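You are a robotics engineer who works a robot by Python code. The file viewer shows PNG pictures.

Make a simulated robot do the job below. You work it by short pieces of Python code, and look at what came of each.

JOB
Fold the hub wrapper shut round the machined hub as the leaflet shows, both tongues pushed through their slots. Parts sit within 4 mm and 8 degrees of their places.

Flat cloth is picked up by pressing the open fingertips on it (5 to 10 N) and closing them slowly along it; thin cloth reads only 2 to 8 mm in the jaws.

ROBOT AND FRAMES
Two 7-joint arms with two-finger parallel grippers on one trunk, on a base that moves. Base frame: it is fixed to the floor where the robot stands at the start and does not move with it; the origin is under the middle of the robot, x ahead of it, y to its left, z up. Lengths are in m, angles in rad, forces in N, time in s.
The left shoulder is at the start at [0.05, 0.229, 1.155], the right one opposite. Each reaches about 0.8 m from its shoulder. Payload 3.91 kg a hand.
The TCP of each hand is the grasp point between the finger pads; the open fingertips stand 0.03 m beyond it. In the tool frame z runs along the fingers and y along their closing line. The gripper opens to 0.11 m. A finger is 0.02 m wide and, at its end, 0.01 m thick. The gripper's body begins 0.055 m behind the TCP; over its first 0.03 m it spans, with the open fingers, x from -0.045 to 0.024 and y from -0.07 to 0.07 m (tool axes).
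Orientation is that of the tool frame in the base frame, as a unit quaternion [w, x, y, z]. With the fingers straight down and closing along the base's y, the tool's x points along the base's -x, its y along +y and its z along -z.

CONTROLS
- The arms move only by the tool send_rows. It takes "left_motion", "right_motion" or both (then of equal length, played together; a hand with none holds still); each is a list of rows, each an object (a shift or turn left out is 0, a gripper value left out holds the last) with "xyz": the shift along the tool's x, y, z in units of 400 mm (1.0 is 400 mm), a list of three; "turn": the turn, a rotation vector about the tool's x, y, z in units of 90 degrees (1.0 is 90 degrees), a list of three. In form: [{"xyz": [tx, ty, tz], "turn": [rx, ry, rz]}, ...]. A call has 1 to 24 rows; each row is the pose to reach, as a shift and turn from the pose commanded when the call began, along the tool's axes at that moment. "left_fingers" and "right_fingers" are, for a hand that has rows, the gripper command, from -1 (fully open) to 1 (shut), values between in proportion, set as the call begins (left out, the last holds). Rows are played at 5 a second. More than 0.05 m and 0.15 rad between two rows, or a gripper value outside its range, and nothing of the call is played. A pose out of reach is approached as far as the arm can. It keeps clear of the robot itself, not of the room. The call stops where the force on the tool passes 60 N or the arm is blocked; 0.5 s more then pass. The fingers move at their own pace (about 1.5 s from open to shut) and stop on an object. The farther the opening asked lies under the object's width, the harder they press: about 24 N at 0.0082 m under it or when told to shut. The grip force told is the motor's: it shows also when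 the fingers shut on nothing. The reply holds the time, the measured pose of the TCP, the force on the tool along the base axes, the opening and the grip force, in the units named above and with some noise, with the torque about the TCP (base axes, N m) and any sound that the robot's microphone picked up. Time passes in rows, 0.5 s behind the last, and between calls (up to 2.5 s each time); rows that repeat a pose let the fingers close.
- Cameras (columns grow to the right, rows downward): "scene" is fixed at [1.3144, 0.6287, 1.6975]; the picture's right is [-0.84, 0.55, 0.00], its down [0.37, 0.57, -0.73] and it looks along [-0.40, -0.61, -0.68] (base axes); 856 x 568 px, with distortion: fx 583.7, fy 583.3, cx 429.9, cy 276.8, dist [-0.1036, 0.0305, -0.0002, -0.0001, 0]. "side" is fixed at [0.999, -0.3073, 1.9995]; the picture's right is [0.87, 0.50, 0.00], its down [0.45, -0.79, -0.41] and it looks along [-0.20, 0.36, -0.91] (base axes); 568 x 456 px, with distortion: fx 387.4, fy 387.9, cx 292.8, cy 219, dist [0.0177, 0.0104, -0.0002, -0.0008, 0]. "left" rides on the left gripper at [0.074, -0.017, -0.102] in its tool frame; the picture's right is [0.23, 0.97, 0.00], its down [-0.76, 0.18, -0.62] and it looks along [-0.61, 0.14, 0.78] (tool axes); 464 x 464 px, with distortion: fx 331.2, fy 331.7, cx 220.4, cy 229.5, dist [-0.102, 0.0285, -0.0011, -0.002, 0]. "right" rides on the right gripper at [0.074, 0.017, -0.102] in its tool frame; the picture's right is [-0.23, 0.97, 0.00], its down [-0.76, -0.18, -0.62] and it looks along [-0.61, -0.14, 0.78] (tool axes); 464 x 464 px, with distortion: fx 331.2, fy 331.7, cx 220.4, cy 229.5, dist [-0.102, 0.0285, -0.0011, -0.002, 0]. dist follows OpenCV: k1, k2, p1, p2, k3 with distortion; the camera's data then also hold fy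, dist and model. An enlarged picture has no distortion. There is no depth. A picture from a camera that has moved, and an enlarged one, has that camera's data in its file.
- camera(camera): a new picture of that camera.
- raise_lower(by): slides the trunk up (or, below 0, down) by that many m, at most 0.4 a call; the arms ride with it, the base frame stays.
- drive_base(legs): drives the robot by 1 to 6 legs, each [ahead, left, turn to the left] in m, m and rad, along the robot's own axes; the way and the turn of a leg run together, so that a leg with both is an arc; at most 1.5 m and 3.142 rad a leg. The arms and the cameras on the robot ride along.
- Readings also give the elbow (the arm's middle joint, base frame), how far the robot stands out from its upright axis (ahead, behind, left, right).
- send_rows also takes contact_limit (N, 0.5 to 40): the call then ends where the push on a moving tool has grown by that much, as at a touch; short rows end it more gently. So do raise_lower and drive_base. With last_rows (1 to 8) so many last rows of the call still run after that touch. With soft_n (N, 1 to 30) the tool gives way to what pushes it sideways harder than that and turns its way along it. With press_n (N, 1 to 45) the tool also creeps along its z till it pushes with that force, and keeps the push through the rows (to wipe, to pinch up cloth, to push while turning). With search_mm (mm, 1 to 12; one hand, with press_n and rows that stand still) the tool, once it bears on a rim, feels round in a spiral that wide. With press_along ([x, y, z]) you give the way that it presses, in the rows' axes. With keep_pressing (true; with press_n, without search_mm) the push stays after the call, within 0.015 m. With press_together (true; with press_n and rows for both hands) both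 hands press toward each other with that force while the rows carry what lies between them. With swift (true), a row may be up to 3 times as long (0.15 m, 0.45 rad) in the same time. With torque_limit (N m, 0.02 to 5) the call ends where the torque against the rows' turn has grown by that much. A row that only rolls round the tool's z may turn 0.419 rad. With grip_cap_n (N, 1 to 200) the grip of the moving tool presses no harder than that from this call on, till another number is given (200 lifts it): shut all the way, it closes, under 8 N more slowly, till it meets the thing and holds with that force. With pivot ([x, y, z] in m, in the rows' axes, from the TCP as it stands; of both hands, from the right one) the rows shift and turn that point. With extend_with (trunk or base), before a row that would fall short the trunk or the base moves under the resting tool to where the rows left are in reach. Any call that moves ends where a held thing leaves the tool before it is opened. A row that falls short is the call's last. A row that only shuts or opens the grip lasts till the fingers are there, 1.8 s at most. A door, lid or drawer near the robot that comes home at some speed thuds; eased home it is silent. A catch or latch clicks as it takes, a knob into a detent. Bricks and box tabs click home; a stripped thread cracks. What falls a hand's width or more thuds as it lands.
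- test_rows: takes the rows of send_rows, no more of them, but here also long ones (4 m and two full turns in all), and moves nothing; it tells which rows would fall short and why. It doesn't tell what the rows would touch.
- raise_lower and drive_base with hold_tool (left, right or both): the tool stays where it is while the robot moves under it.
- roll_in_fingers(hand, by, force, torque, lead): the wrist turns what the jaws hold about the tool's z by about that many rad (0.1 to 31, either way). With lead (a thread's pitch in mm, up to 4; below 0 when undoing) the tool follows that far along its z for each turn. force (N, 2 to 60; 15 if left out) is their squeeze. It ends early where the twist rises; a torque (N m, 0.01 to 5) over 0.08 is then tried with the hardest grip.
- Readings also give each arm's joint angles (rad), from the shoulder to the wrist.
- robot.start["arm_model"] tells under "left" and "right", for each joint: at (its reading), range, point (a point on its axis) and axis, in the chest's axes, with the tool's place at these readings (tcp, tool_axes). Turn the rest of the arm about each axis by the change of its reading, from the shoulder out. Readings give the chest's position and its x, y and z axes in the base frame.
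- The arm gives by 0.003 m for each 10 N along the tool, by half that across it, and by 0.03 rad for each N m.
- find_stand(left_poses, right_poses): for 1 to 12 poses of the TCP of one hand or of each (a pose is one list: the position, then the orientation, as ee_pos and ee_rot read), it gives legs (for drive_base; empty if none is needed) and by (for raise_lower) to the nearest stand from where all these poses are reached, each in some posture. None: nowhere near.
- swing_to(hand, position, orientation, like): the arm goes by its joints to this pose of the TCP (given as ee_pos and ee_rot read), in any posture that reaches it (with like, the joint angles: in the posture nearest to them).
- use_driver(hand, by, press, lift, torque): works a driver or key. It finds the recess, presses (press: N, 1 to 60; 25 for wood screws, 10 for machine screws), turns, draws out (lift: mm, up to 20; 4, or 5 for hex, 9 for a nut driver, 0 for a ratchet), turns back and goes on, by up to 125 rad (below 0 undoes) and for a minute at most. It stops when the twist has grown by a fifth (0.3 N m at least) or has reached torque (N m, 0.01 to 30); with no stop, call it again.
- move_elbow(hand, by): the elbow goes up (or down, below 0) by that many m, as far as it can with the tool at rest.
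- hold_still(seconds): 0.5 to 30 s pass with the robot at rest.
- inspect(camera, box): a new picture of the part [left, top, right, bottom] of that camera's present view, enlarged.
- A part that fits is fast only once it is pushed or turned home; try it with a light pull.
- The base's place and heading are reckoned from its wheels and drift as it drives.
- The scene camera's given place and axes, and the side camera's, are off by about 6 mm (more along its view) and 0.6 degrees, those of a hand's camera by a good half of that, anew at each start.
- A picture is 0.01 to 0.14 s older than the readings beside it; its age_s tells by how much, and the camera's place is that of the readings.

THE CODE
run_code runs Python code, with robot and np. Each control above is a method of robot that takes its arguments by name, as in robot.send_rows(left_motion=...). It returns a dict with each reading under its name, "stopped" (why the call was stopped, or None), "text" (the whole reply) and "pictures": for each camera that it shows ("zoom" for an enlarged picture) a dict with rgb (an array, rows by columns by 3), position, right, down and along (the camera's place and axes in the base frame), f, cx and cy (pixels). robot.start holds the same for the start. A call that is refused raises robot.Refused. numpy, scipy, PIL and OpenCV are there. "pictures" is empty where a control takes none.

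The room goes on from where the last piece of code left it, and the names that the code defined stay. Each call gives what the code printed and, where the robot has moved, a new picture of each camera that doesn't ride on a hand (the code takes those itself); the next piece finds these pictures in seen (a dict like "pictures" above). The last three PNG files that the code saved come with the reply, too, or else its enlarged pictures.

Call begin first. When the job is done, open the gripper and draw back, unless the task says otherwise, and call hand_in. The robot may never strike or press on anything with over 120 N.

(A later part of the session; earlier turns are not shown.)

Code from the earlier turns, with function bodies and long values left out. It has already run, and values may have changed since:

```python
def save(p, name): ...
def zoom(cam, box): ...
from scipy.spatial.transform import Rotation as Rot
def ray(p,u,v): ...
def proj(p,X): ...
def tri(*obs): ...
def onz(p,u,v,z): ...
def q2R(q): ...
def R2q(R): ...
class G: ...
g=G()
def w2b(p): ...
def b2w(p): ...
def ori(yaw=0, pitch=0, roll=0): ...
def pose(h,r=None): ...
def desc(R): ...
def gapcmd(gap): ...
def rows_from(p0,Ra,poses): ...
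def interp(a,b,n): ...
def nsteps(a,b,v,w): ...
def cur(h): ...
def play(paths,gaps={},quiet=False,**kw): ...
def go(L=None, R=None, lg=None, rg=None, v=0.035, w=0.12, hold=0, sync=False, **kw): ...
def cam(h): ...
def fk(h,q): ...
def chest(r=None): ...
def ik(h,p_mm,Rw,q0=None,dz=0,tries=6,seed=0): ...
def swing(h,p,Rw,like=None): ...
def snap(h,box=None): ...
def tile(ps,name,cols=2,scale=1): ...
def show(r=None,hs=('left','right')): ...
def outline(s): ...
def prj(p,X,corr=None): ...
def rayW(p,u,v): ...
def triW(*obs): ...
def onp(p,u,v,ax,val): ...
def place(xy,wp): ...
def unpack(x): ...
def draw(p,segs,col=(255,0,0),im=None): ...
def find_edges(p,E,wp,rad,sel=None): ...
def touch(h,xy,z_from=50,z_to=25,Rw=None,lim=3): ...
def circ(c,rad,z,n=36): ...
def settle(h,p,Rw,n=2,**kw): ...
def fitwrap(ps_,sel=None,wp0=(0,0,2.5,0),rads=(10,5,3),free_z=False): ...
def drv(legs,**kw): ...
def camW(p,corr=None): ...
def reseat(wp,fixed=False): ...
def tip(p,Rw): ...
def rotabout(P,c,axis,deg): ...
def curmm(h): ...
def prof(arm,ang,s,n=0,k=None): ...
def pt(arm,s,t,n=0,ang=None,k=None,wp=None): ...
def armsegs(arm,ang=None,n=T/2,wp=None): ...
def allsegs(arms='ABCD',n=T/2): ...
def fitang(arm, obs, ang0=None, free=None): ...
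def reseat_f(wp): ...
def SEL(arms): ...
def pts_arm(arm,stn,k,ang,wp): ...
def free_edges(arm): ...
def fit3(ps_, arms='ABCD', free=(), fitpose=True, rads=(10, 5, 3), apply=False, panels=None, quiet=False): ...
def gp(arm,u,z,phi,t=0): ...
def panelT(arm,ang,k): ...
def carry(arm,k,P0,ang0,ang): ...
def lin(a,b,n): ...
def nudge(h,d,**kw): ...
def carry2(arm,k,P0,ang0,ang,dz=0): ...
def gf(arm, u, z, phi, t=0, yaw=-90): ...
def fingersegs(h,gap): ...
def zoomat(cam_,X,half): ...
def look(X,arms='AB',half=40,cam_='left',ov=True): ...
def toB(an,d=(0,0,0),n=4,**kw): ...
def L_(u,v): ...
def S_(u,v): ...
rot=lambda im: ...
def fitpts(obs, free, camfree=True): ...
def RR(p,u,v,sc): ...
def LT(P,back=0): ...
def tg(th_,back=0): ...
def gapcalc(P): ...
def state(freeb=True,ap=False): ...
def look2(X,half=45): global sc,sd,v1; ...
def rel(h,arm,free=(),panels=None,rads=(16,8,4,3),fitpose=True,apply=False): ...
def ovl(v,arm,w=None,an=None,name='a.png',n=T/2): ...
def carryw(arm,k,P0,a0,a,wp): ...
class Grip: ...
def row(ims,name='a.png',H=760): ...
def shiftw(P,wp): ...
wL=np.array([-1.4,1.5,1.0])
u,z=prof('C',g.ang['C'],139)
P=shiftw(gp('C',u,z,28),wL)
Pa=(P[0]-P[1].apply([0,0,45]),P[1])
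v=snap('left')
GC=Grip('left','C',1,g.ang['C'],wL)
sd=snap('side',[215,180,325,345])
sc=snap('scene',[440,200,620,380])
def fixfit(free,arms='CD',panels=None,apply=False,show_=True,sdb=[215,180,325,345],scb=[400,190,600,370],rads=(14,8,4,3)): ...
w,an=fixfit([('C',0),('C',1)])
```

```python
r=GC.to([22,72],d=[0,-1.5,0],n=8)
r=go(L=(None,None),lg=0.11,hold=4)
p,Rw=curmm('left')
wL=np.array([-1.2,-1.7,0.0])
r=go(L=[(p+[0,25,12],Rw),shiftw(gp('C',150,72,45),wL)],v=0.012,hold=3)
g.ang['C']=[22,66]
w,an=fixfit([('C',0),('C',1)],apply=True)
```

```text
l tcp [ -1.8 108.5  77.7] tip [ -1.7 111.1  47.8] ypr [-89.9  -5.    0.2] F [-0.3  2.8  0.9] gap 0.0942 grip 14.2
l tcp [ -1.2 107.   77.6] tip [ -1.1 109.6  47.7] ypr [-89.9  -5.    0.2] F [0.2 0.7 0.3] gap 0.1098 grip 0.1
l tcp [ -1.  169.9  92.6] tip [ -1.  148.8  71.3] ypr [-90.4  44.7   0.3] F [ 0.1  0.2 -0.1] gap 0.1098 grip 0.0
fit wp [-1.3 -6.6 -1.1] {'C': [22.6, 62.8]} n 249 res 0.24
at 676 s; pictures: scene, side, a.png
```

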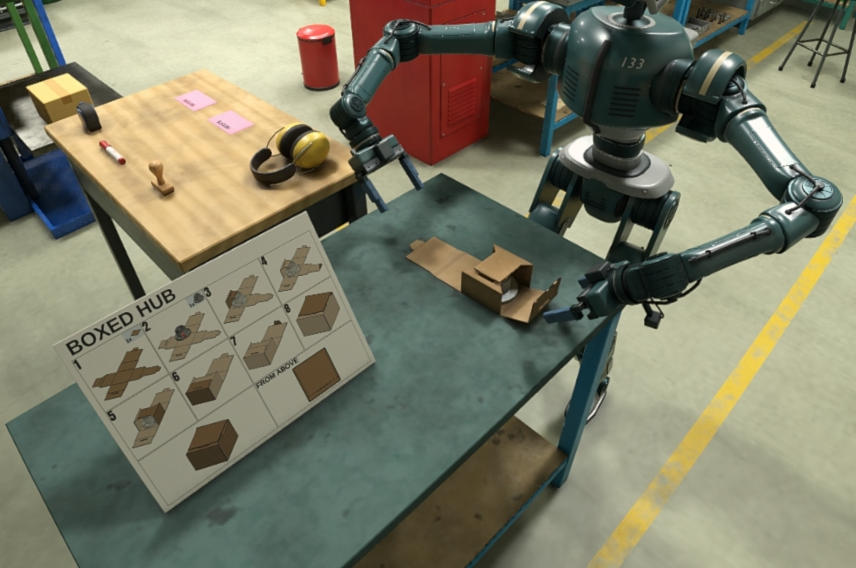

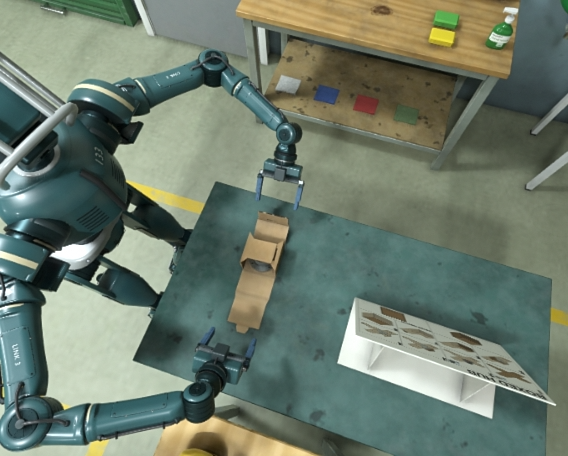

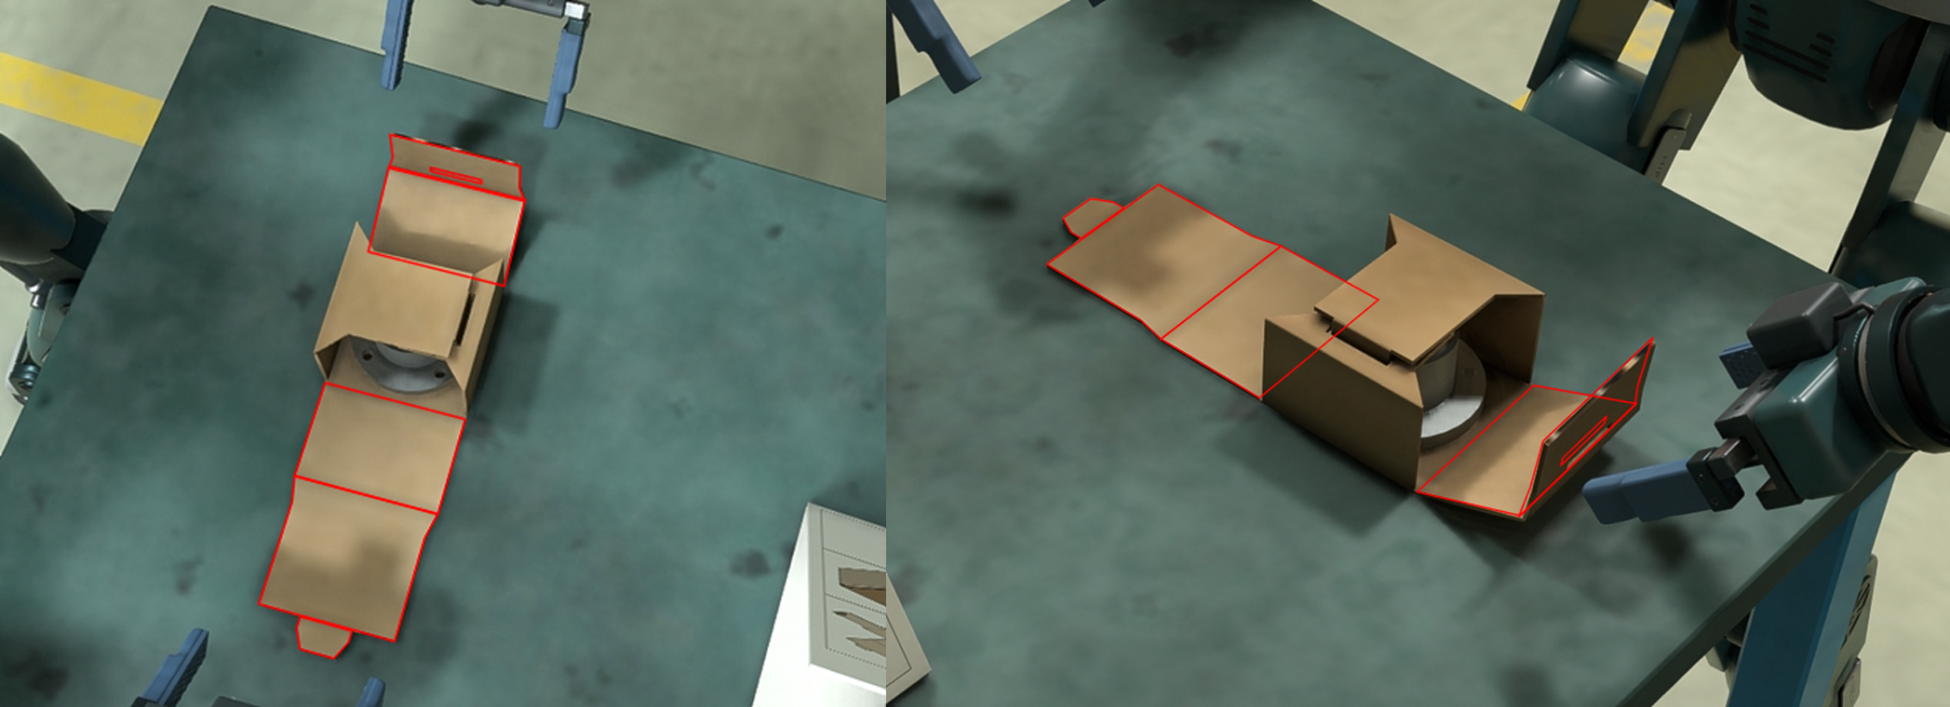

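```python
wL=np.array([-1.6,-2.3,-1.0])
def gripP(arm,s,phi,depth,wp,ang=None):
    u,z=prof(arm,g.ang[arm] if ang is None else ang,s)
    return shiftw(gp(arm,u-depth*np.cos(np.radians(phi)),z-depth*np.sin(np.radians(phi)),phi),wp)
P=gripP('C',151,30,12,wL)
r=go(L=[gripP('C',151,30,-18,wL)],v=0.012,hold=2)
r=go(L=P,v=0.006,hold=3,contact_limit=3)
v=snap('left'); sd=snap('side',[235,180,315,280]); sc=snap('scene',[480,240,620,380])
g.w=wL; g.an=g.ang
row([ovl(v,'C',n=-1.25),sd,sc])
```

```text
l tcp [ -1.8 152.7  83.4] tip [ -2.  126.7  68.3] ypr [-90.8  59.9   0.3] F [0.4 0.3 0.5] gap 0.1098 grip 0.0
l tcp [ -2.7 125.4  69.2] tip [-2.8 99.5 54.1] ypr [-90.7  59.8   0.4] F [0.5 0.1 0.2] gap 0.1098 grip 0.1
at 679 s; pictures: scene, side, a.png
```

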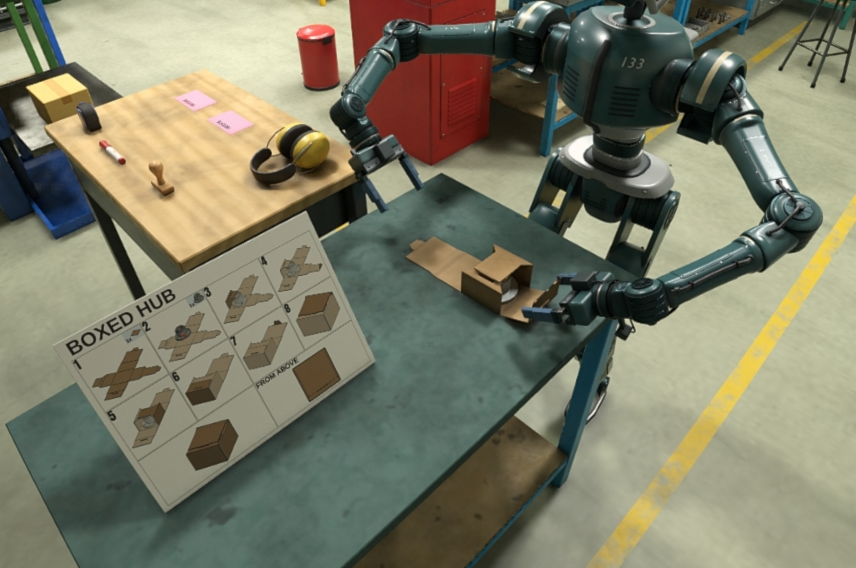

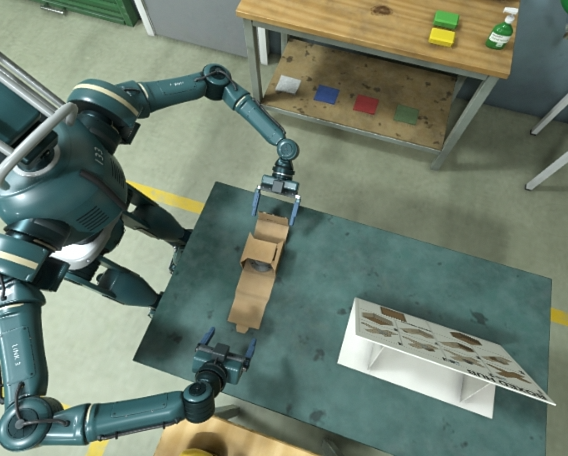

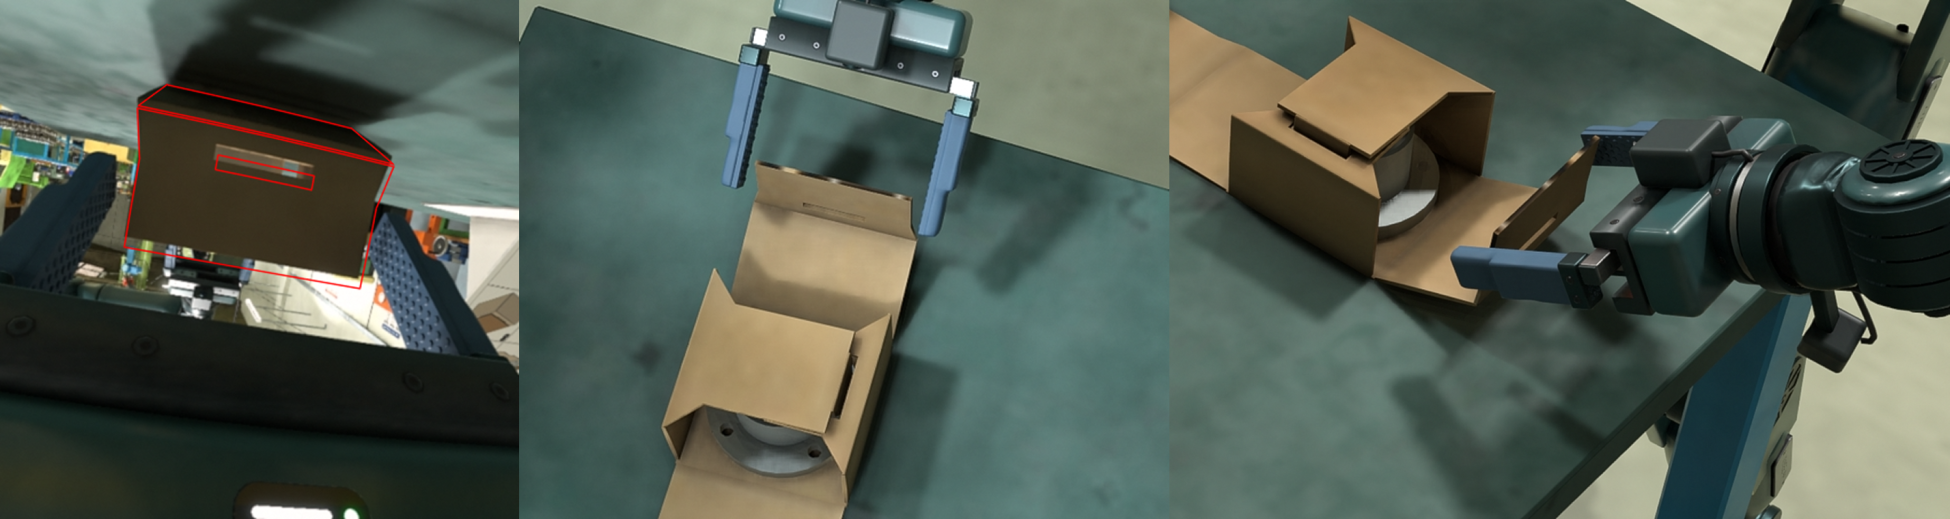

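```python
nudge('left',[0.3,0,-2.0],v=0.002,hold=2)
r=go(L=(None,None),lg=0.0,hold=7,grip_cap_n=18)
GC=Grip('left','C',1,[21,64],wL)
r=GC.to([13,100],n=8)
r=GC.to([10,125],n=6)
g.ang['C']=[10,116]
w,an=fixfit([('C',0),('C',1)])
```

```text
l tcp [ -1.9 125.6  67.4] tip [-1.9 99.6 52.3] ypr [-90.6  59.8   0.3] F [ 0.1 -0.1 -0. ] gap 0.1098 grip 0.0
l tcp [ -1.8 125.7  67.7] tip [-1.9 99.7 52.7] ypr [-90.5  59.9   0.3] F [-0.3  0.   0. ] gap 0.0938 grip 16.6
l tcp [ -0.7 107.7  62.7] tip [-0.7 91.7 37.3] ypr [-90.1  32.1  -0. ] F [-1.5 -0.6  1.7] gap 0.0938 grip 16.3
l tcp [-1.7 89.7 53.7] tip [-1.8 84.4 24.2] ypr [-89.9  10.2  -0.1] F [ 1.8 -0.9  2.3] gap 0.0938 grip 16.3
fit wp [-1.3 -5.8  6.4] {'C': [9.0, 125.6]} n 208 res 0.25
at 687 s; pictures: scene, side, a.png
```

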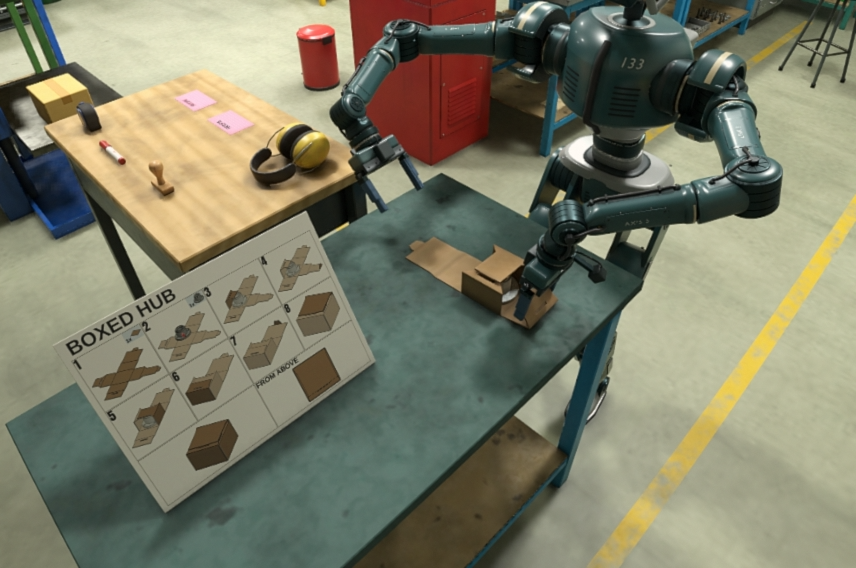

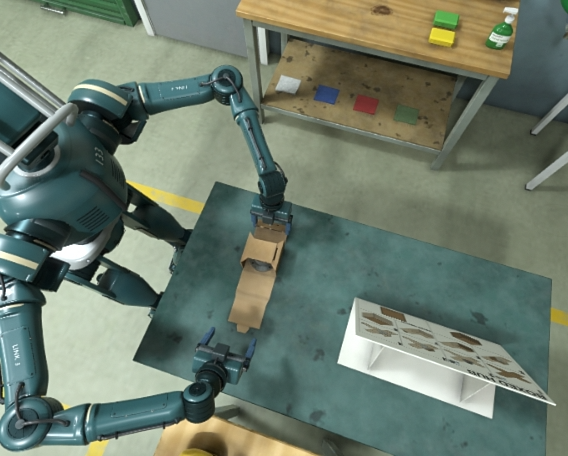

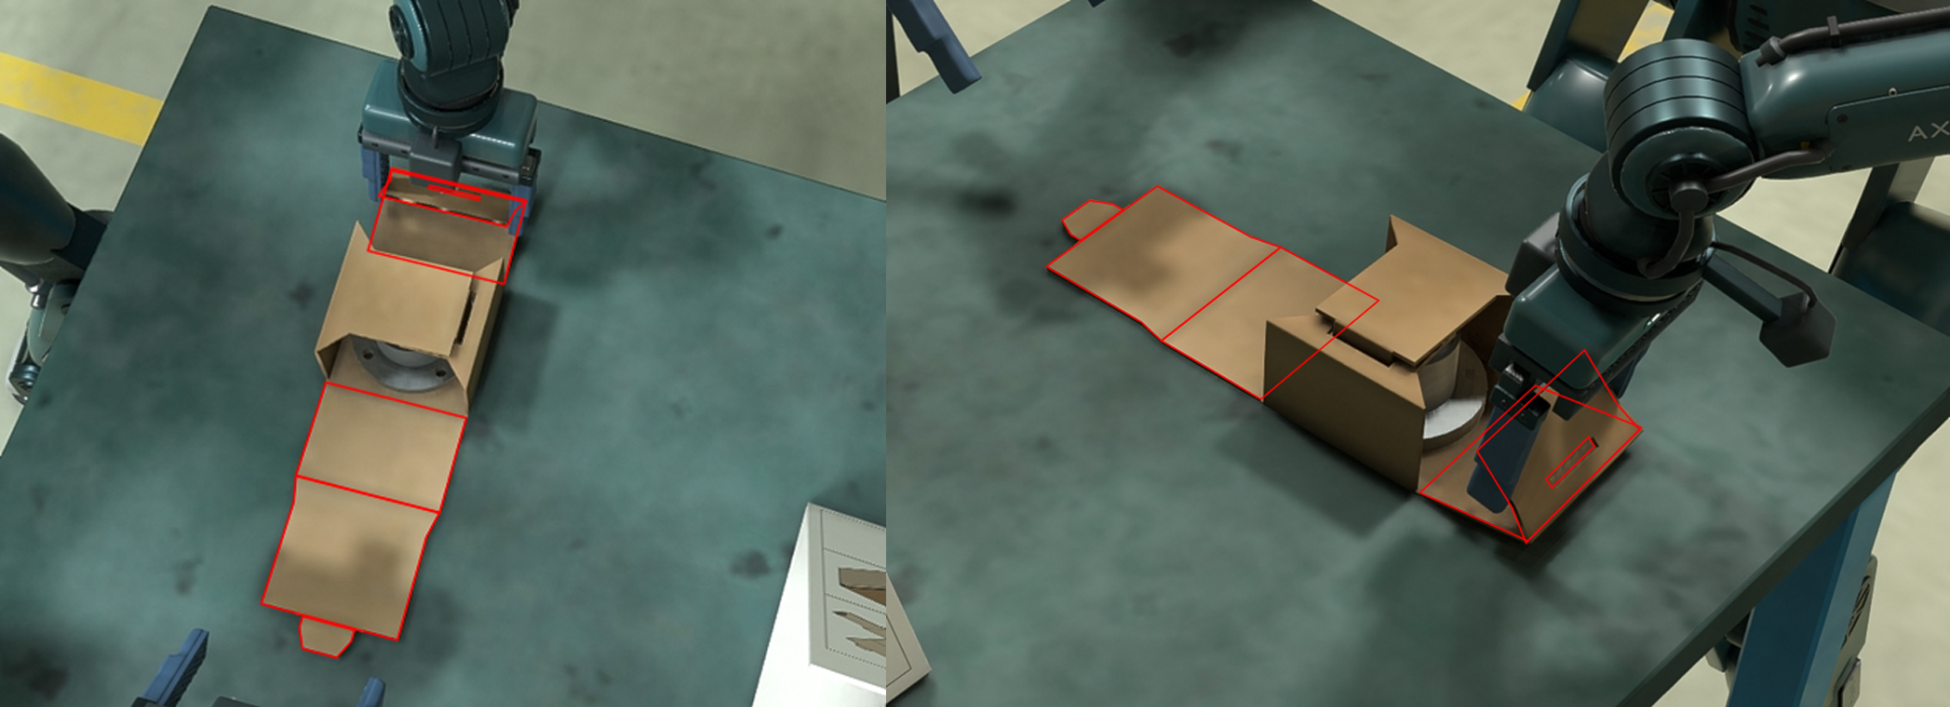

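```python
r=GC.to([10,141],n=5)
g.ang['C']=[9,141]
w,an=fixfit([('C',0),('C',1)],show_=False)
r=GC.to([20,102],n=9)
r=go(L=(None,None),lg=0.11,hold=4)
p,Rw=curmm('left')
r=go(L=[(p-Rw.apply([0,0,40]),Rw),shiftw(gp('C',140,75,50),wL)],v=0.012,hold=3)
g.ang['C']=[21,100]
w,an=fixfit([('C',0),('C',1)],apply=True)
```

```text
l tcp [-1.1 80.9 48.2] tip [-1.2 84.  18.4] ypr [-89.8  -6.   -0.1] F [0.7 0.3 6.6] gap 0.0938 grip 17.0
fit wp [-1.3 -5.6  7.3] {'C': [8.9, 138.7]} n 208 res 0.25
l tcp [-1.5 97.7 68.4] tip [-1.4 86.1 40.7] ypr [-90.   22.7   0.2] F [1.  2.6 1. ] gap 0.0938 grip 16.3
l tcp [-1.5 97.6 68.3] tip [-1.4 86.  40.6] ypr [-90.   22.7   0.2] F [ 0.1  0.3 -0.2] gap 0.1098 grip 0.1
l tcp [ -2.8 156.6  98.2] tip [ -2.8 137.4  75.1] ypr [-90.   39.8  -0.1] F [ 0.2 -0.  -0.2] gap 0.1098 grip 0.1
fit wp [-2.2 -7.2  3. ] {'C': [18.5, 96.5]} n 228 res 0.24
at 695 s; pictures: scene, side, a.png
```

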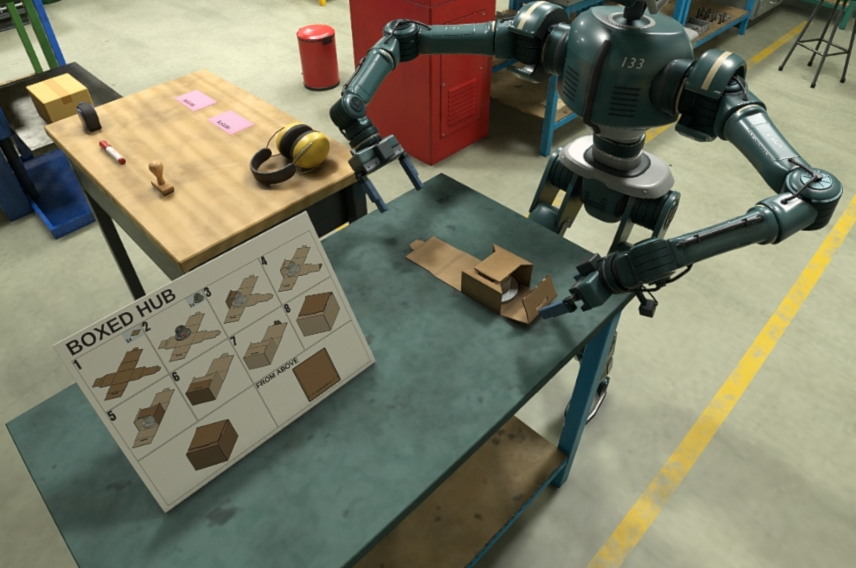

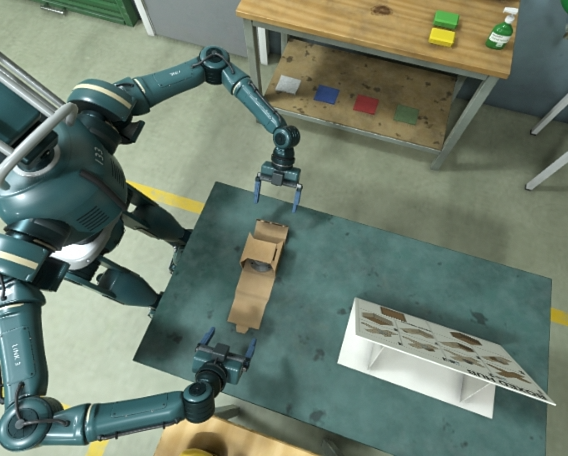

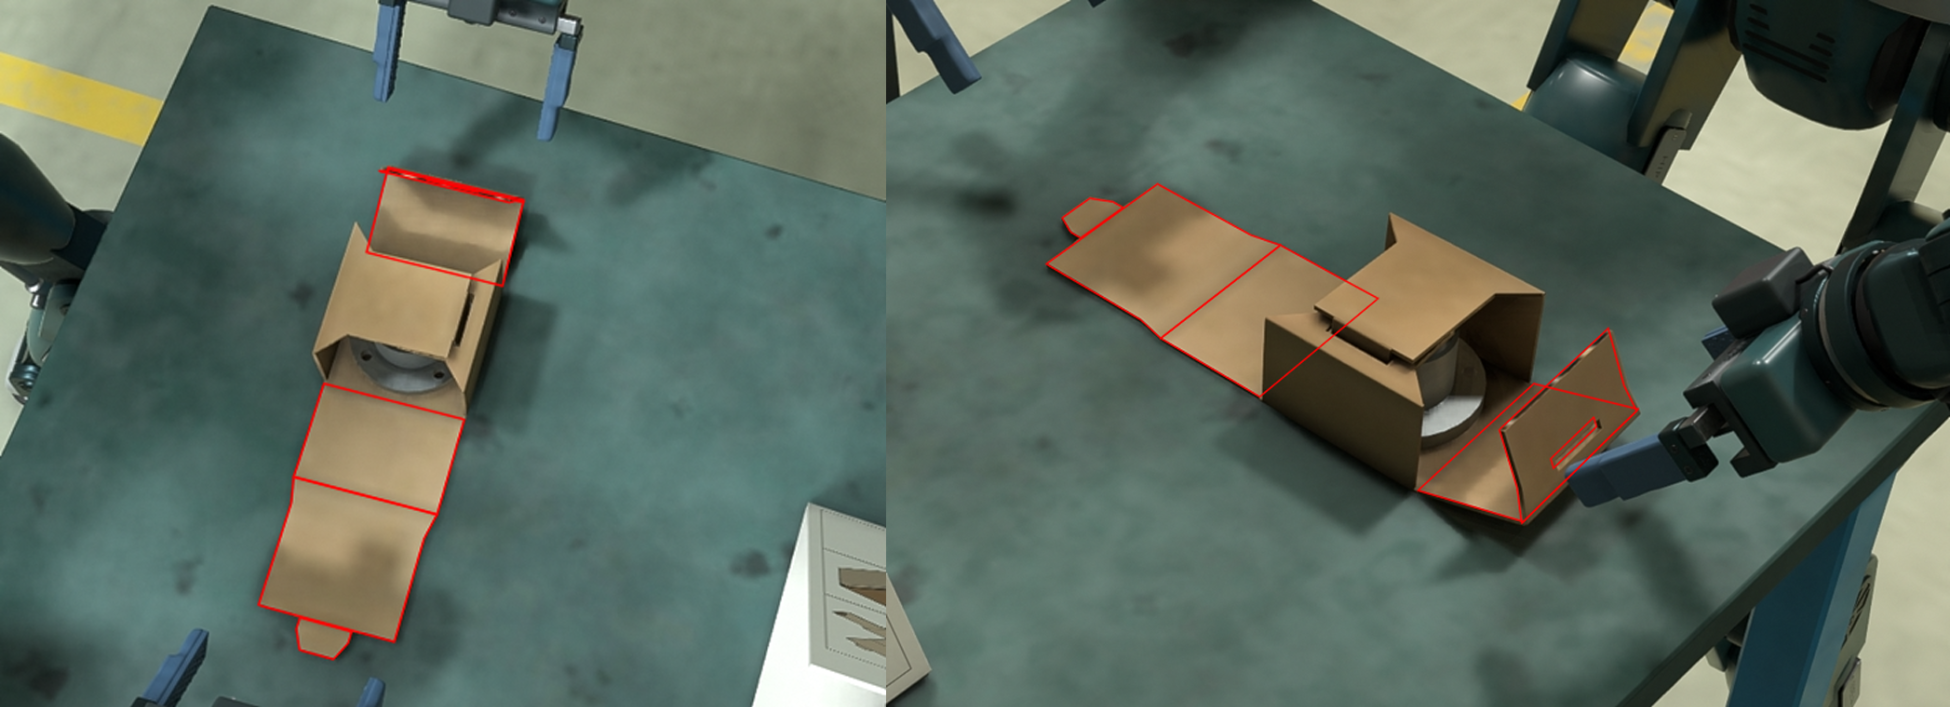

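```python
wL=np.array([-2.3,-3.0,2.0])
q=rel('left','C',free=[('C',0),('C',1)],fitpose=False) if False else None
r=go(L=[gripP('C',150,25,-20,wL)],v=0.012,hold=2)
r=go(L=gripP('C',150,25,6,wL),v=0.005,hold=3,contact_limit=3)
v=snap('left'); sd=snap('side',[235,180,315,280]); sc=snap('scene',[480,240,620,380])
g.w=wL; g.an=g.ang
row([ovl(v,'C',n=-1.25),sd,sc])
```

```text
l tcp [ -3.1 139.7  74.3] tip [ -2.9 112.5  61.7] ypr [-90.   65.2   0.3] F [-0.  -0.   0.1] gap 0.1098 grip 0.2
l tcp [ -3.  117.4  60.5] tip [-2.9 90.2 47.8] ypr [-89.9  65.    0.1] F [-0.4 -0.1 -0.1] gap 0.1098 grip 0.0
at 698 s; pictures: scene, side, a.png
```

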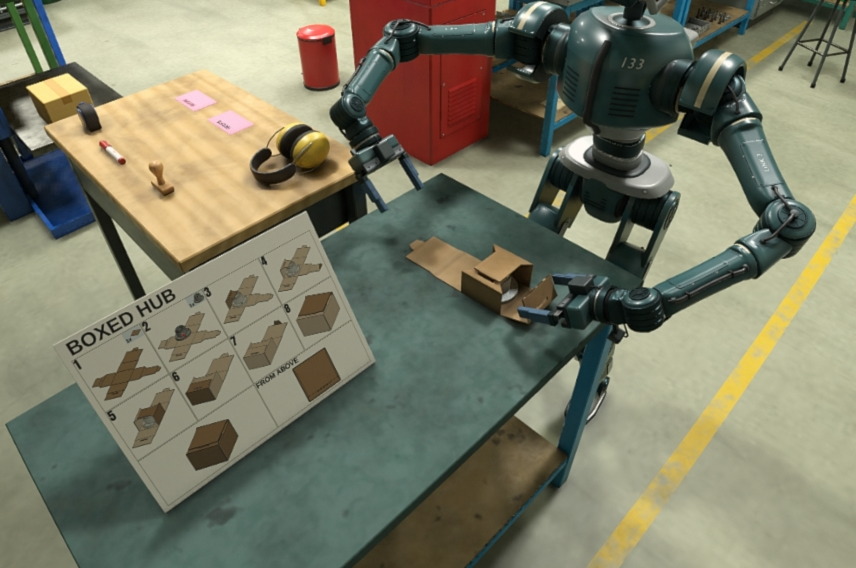

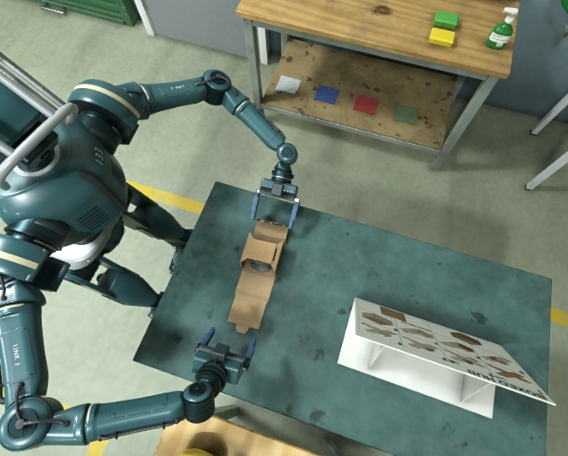

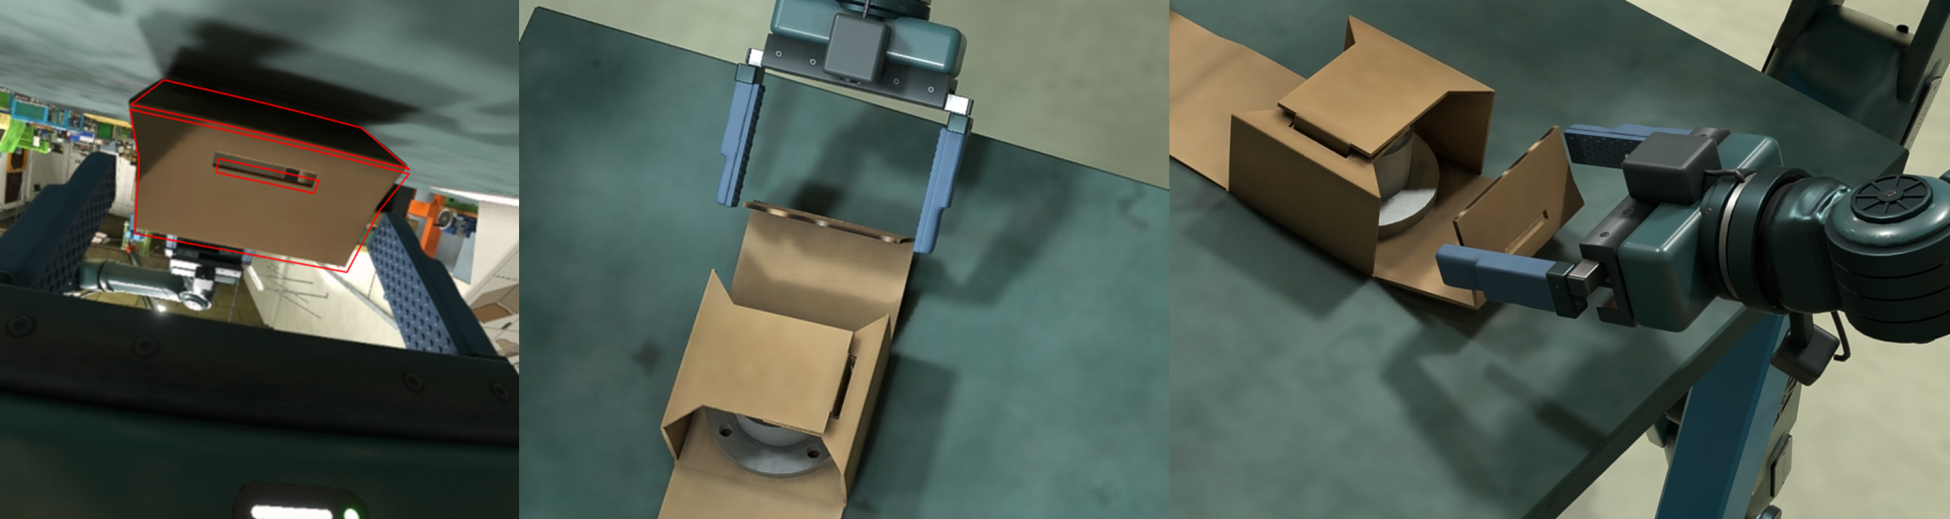

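```python
r=go(L=(None,None),lg=0.0,hold=7,grip_cap_n=14)
GC=Grip('left','C',1,[18.5,96],wL)
r=GC.to([50,88],n=9)
r=GC.to([68,84],n=6,contact_limit=5)
r=GC.to([77,82],n=4,contact_limit=5)
w,an=fixfit([('C',0),('C',1)],scb=[430,200,590,350])
```

```text
l tcp [ -2.8 116.8  60.7] tip [-2.9 89.7 48. ] ypr [-90.3  64.9   0.2] F [ 0.  -0.1  0.1] gap 0.0939 grip 13.7
l tcp [-3.1 81.  90.9] tip [-3.1 61.3 68.3] ypr [-89.9  41.1  -0.1] F [ 0.6  1.4 -0.6] gap 0.0939 grip 13.0
l tcp [-3.7 55.  97.3] tip [-3.6 41.3 70.6] ypr [-89.7  27.1  -0.1] F [0.  2.7 1.6] gap 0.0939 grip 13.0
l tcp [-4.4 39.7 99.1] tip [-4.5 29.3 70.9] ypr [-89.8  20.2  -0.2] F [-1.   2.5  2.4] gap 0.0939 grip 13.2
fit wp [-3.1 -9.   1.6] {'C': [76.4, 79.9]} n 197 res 0.27
at 707 s; pictures: scene, side, a.png
```

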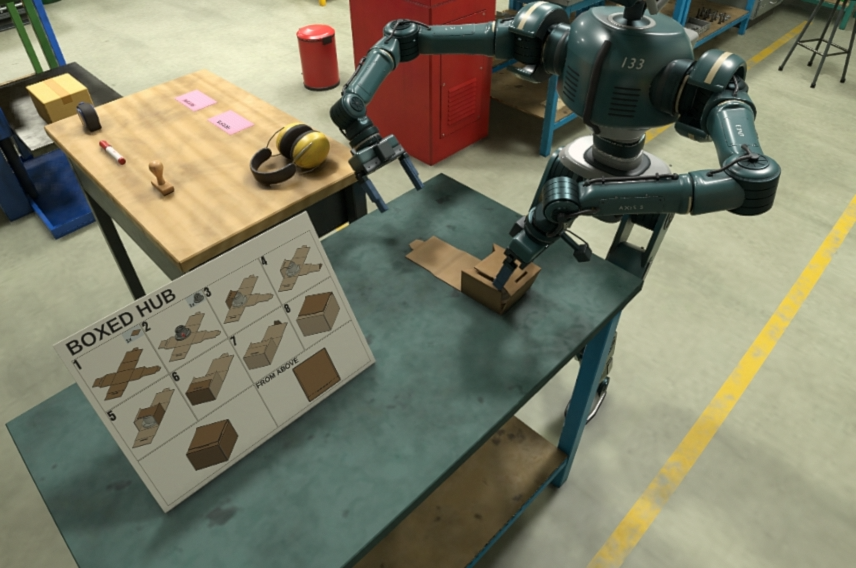

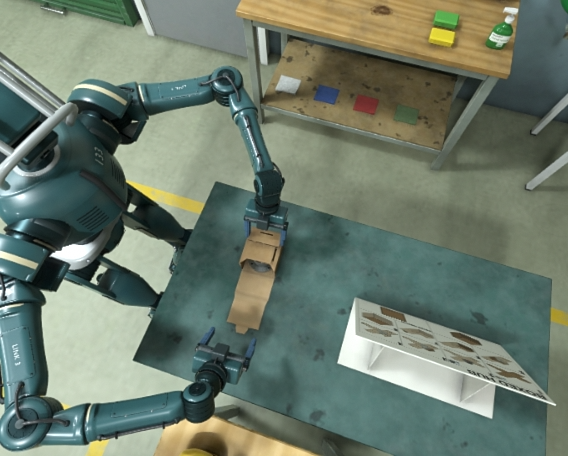

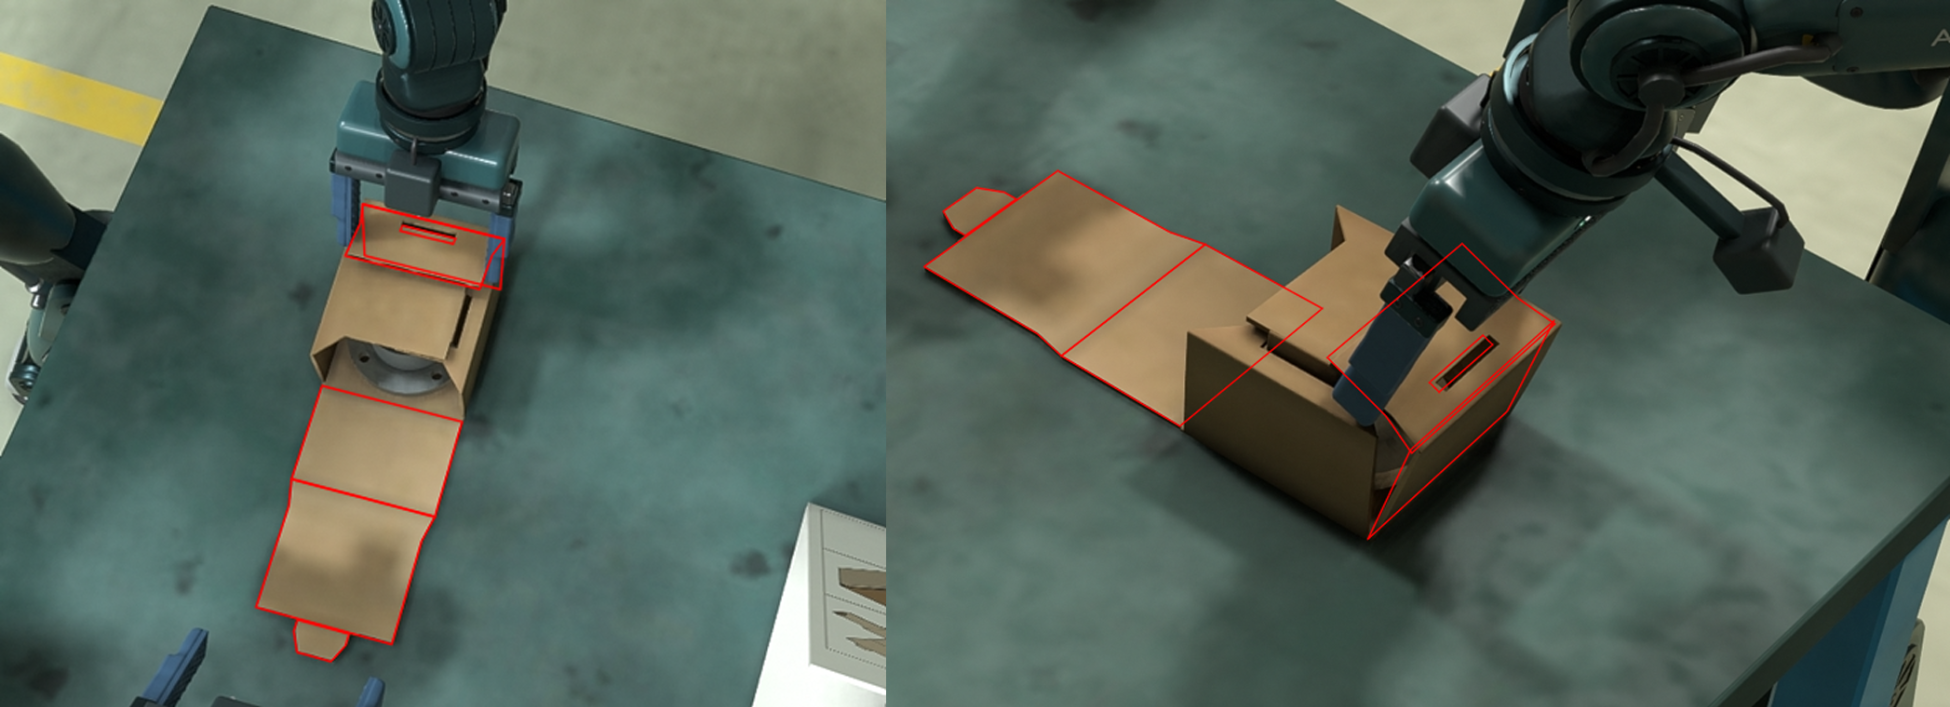

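```python
r=GC.to([46,91],d=[-0.5,-1.0,0],n=9)
r=go(L=(None,None),lg=0.11,hold=4)
p,Rw=curmm('left')
wL=np.array([-3.2,-4.8,1.0])
r=go(L=[(p-Rw.apply([0,0,40]),Rw),shiftw(gp('C',135,70,35),wL)],v=0.012,hold=3)
g.ang['C']=[43,93]
w,an=fixfit([('C',0),('C',1)],apply=True)
```

```text
l tcp [-4.1 83.8 86.4] tip [-4.  63.6 64.2] ypr [-89.7  42.4  -0. ] F [0.6 0.3 0.6] gap 0.0939 grip 12.7
l tcp [-4.1 83.9 86.4] tip [-4.  63.7 64.2] ypr [-89.7  42.4  -0. ] F [-0.   0.1 -0.1] gap 0.1097 grip 0.0
l tcp [ -4.  154.2  86.2] tip [ -4.  129.6  68.9] ypr [-90.4  54.8   0.3] F [0.3 0.2 0.1] gap 0.1097 grip 0.0
fit wp [-3.4 -8.9  4.4] {'C': [44.9, 92.8]} n 254 res 0.24
at 713 s; pictures: scene, side, a.png
```

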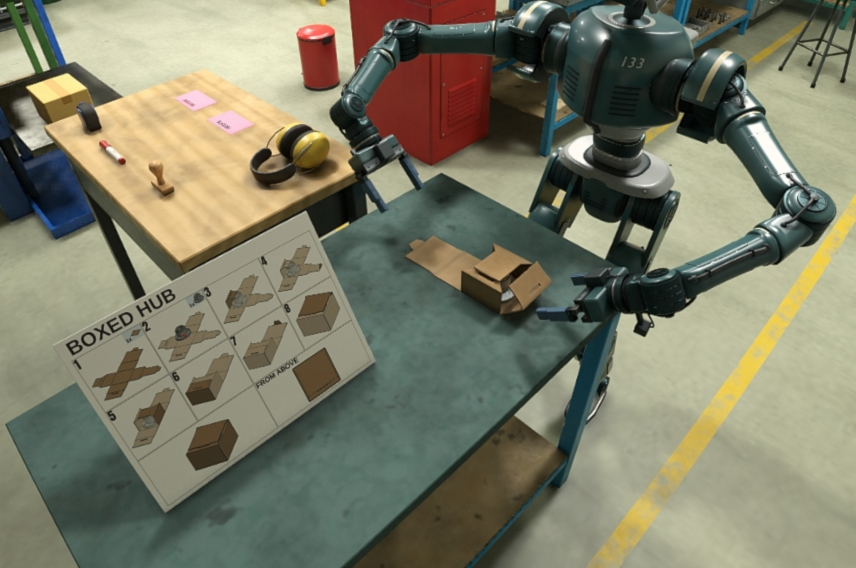

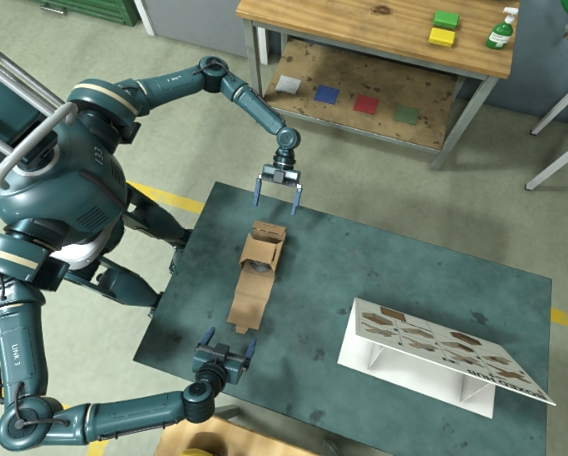

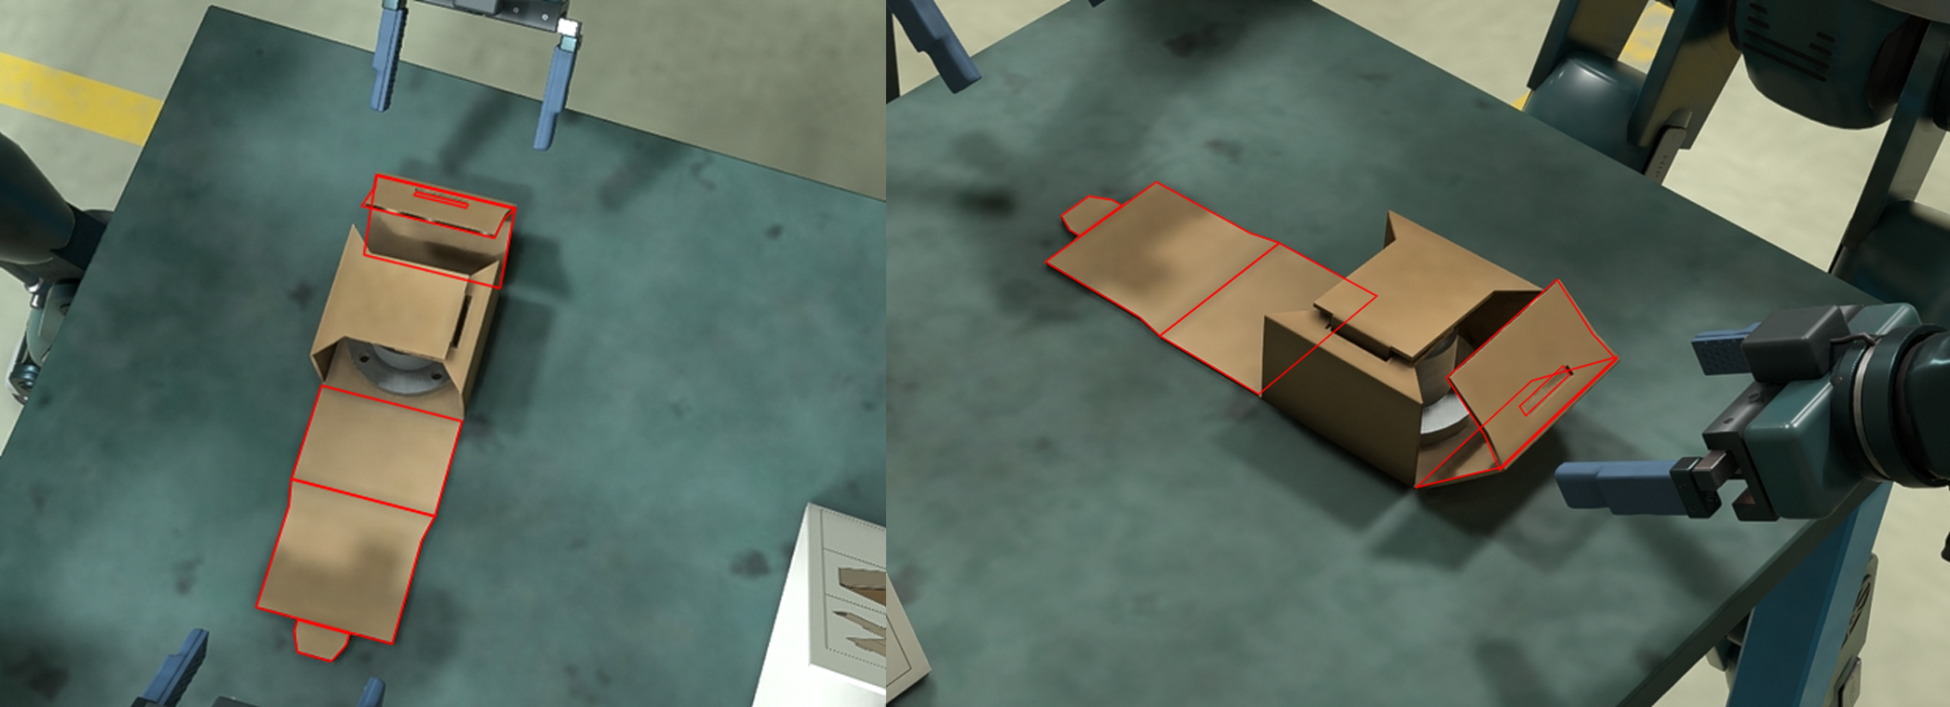

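```python
reseat_f([g.wf[0],g.wf[1],0,g.wf[2]]); g.wf=np.zeros(3)
reseat([-3.2,-5.3,0,2.0]); g.wp=np.zeros(3)
r=go(R=gp('D',170,90,80),L=gp('C',125,45,28),lg=0.066,v=0.02,hold=3)
q=rel('right','D')
wR=g.w.copy()
r=go(R=shiftw(gp('D',100,20,80),wR),rg=0.03,v=0.02,hold=5)
r=go(R=shiftw(gp('D',100,0,80),wR),v=0.002,contact_limit=4)
r=robot.hold_still(seconds=0.6); g.last=r; show()
sc=snap('scene',[400,190,600,370]); v=snap('left')
row([v,sc])
```

```text
l tcp [  0.  151.   56.6] tip [ -0.1 124.5  42.5] ypr [-90.3  62.1   0.1] F [ 0.4  0.3 -0.1] gap 0.0657 grip 0.1
r tcp [   0.3 -175.6  118.7] tip [   0.4 -170.4   89.2] ypr [89.9 10.  -0.1] F [ 0.1 -0.2  0.4] gap 0.1003 grip 0.0
  wp [ 1.1 -3.5  7.6] ang [0 0 0] tip rel [  -2.  -167.    89.2]
r tcp [   1.8 -107.8   50.9] tip [   1.8 -102.6   21.4] ypr [90.3 10.  -0.1] F [-0.   0.1  0. ] gap 0.0338 grip 0.0
r tcp [   2.  -107.6   33.6] tip [   2.1 -102.4    4.1] ypr [90.3 10.  -0.1] F [ 0.2 -0.1  0.1] gap 0.0295 grip 0.0
  >> stopped in row 11 (right hand): the force on the tool changed by as much as was asked; the commanded pose now lies on the row's line, as far along as the tool got
l tcp [  0.1 150.9  56.9] tip [  0.  124.5  42.8] ypr [-90.2  61.9   0. ] F [-0.2 -0.1  0.3] gap 0.0657 grip 0.0
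r tcp [   2.  -107.6   33.6] tip [   2.1 -102.4    4.1] ypr [90.3 10.  -0.1] F [ 0.2 -0.5  0.5] gap 0.0295 grip 0.0
at 721 s; pictures: scene, side, a.png
```

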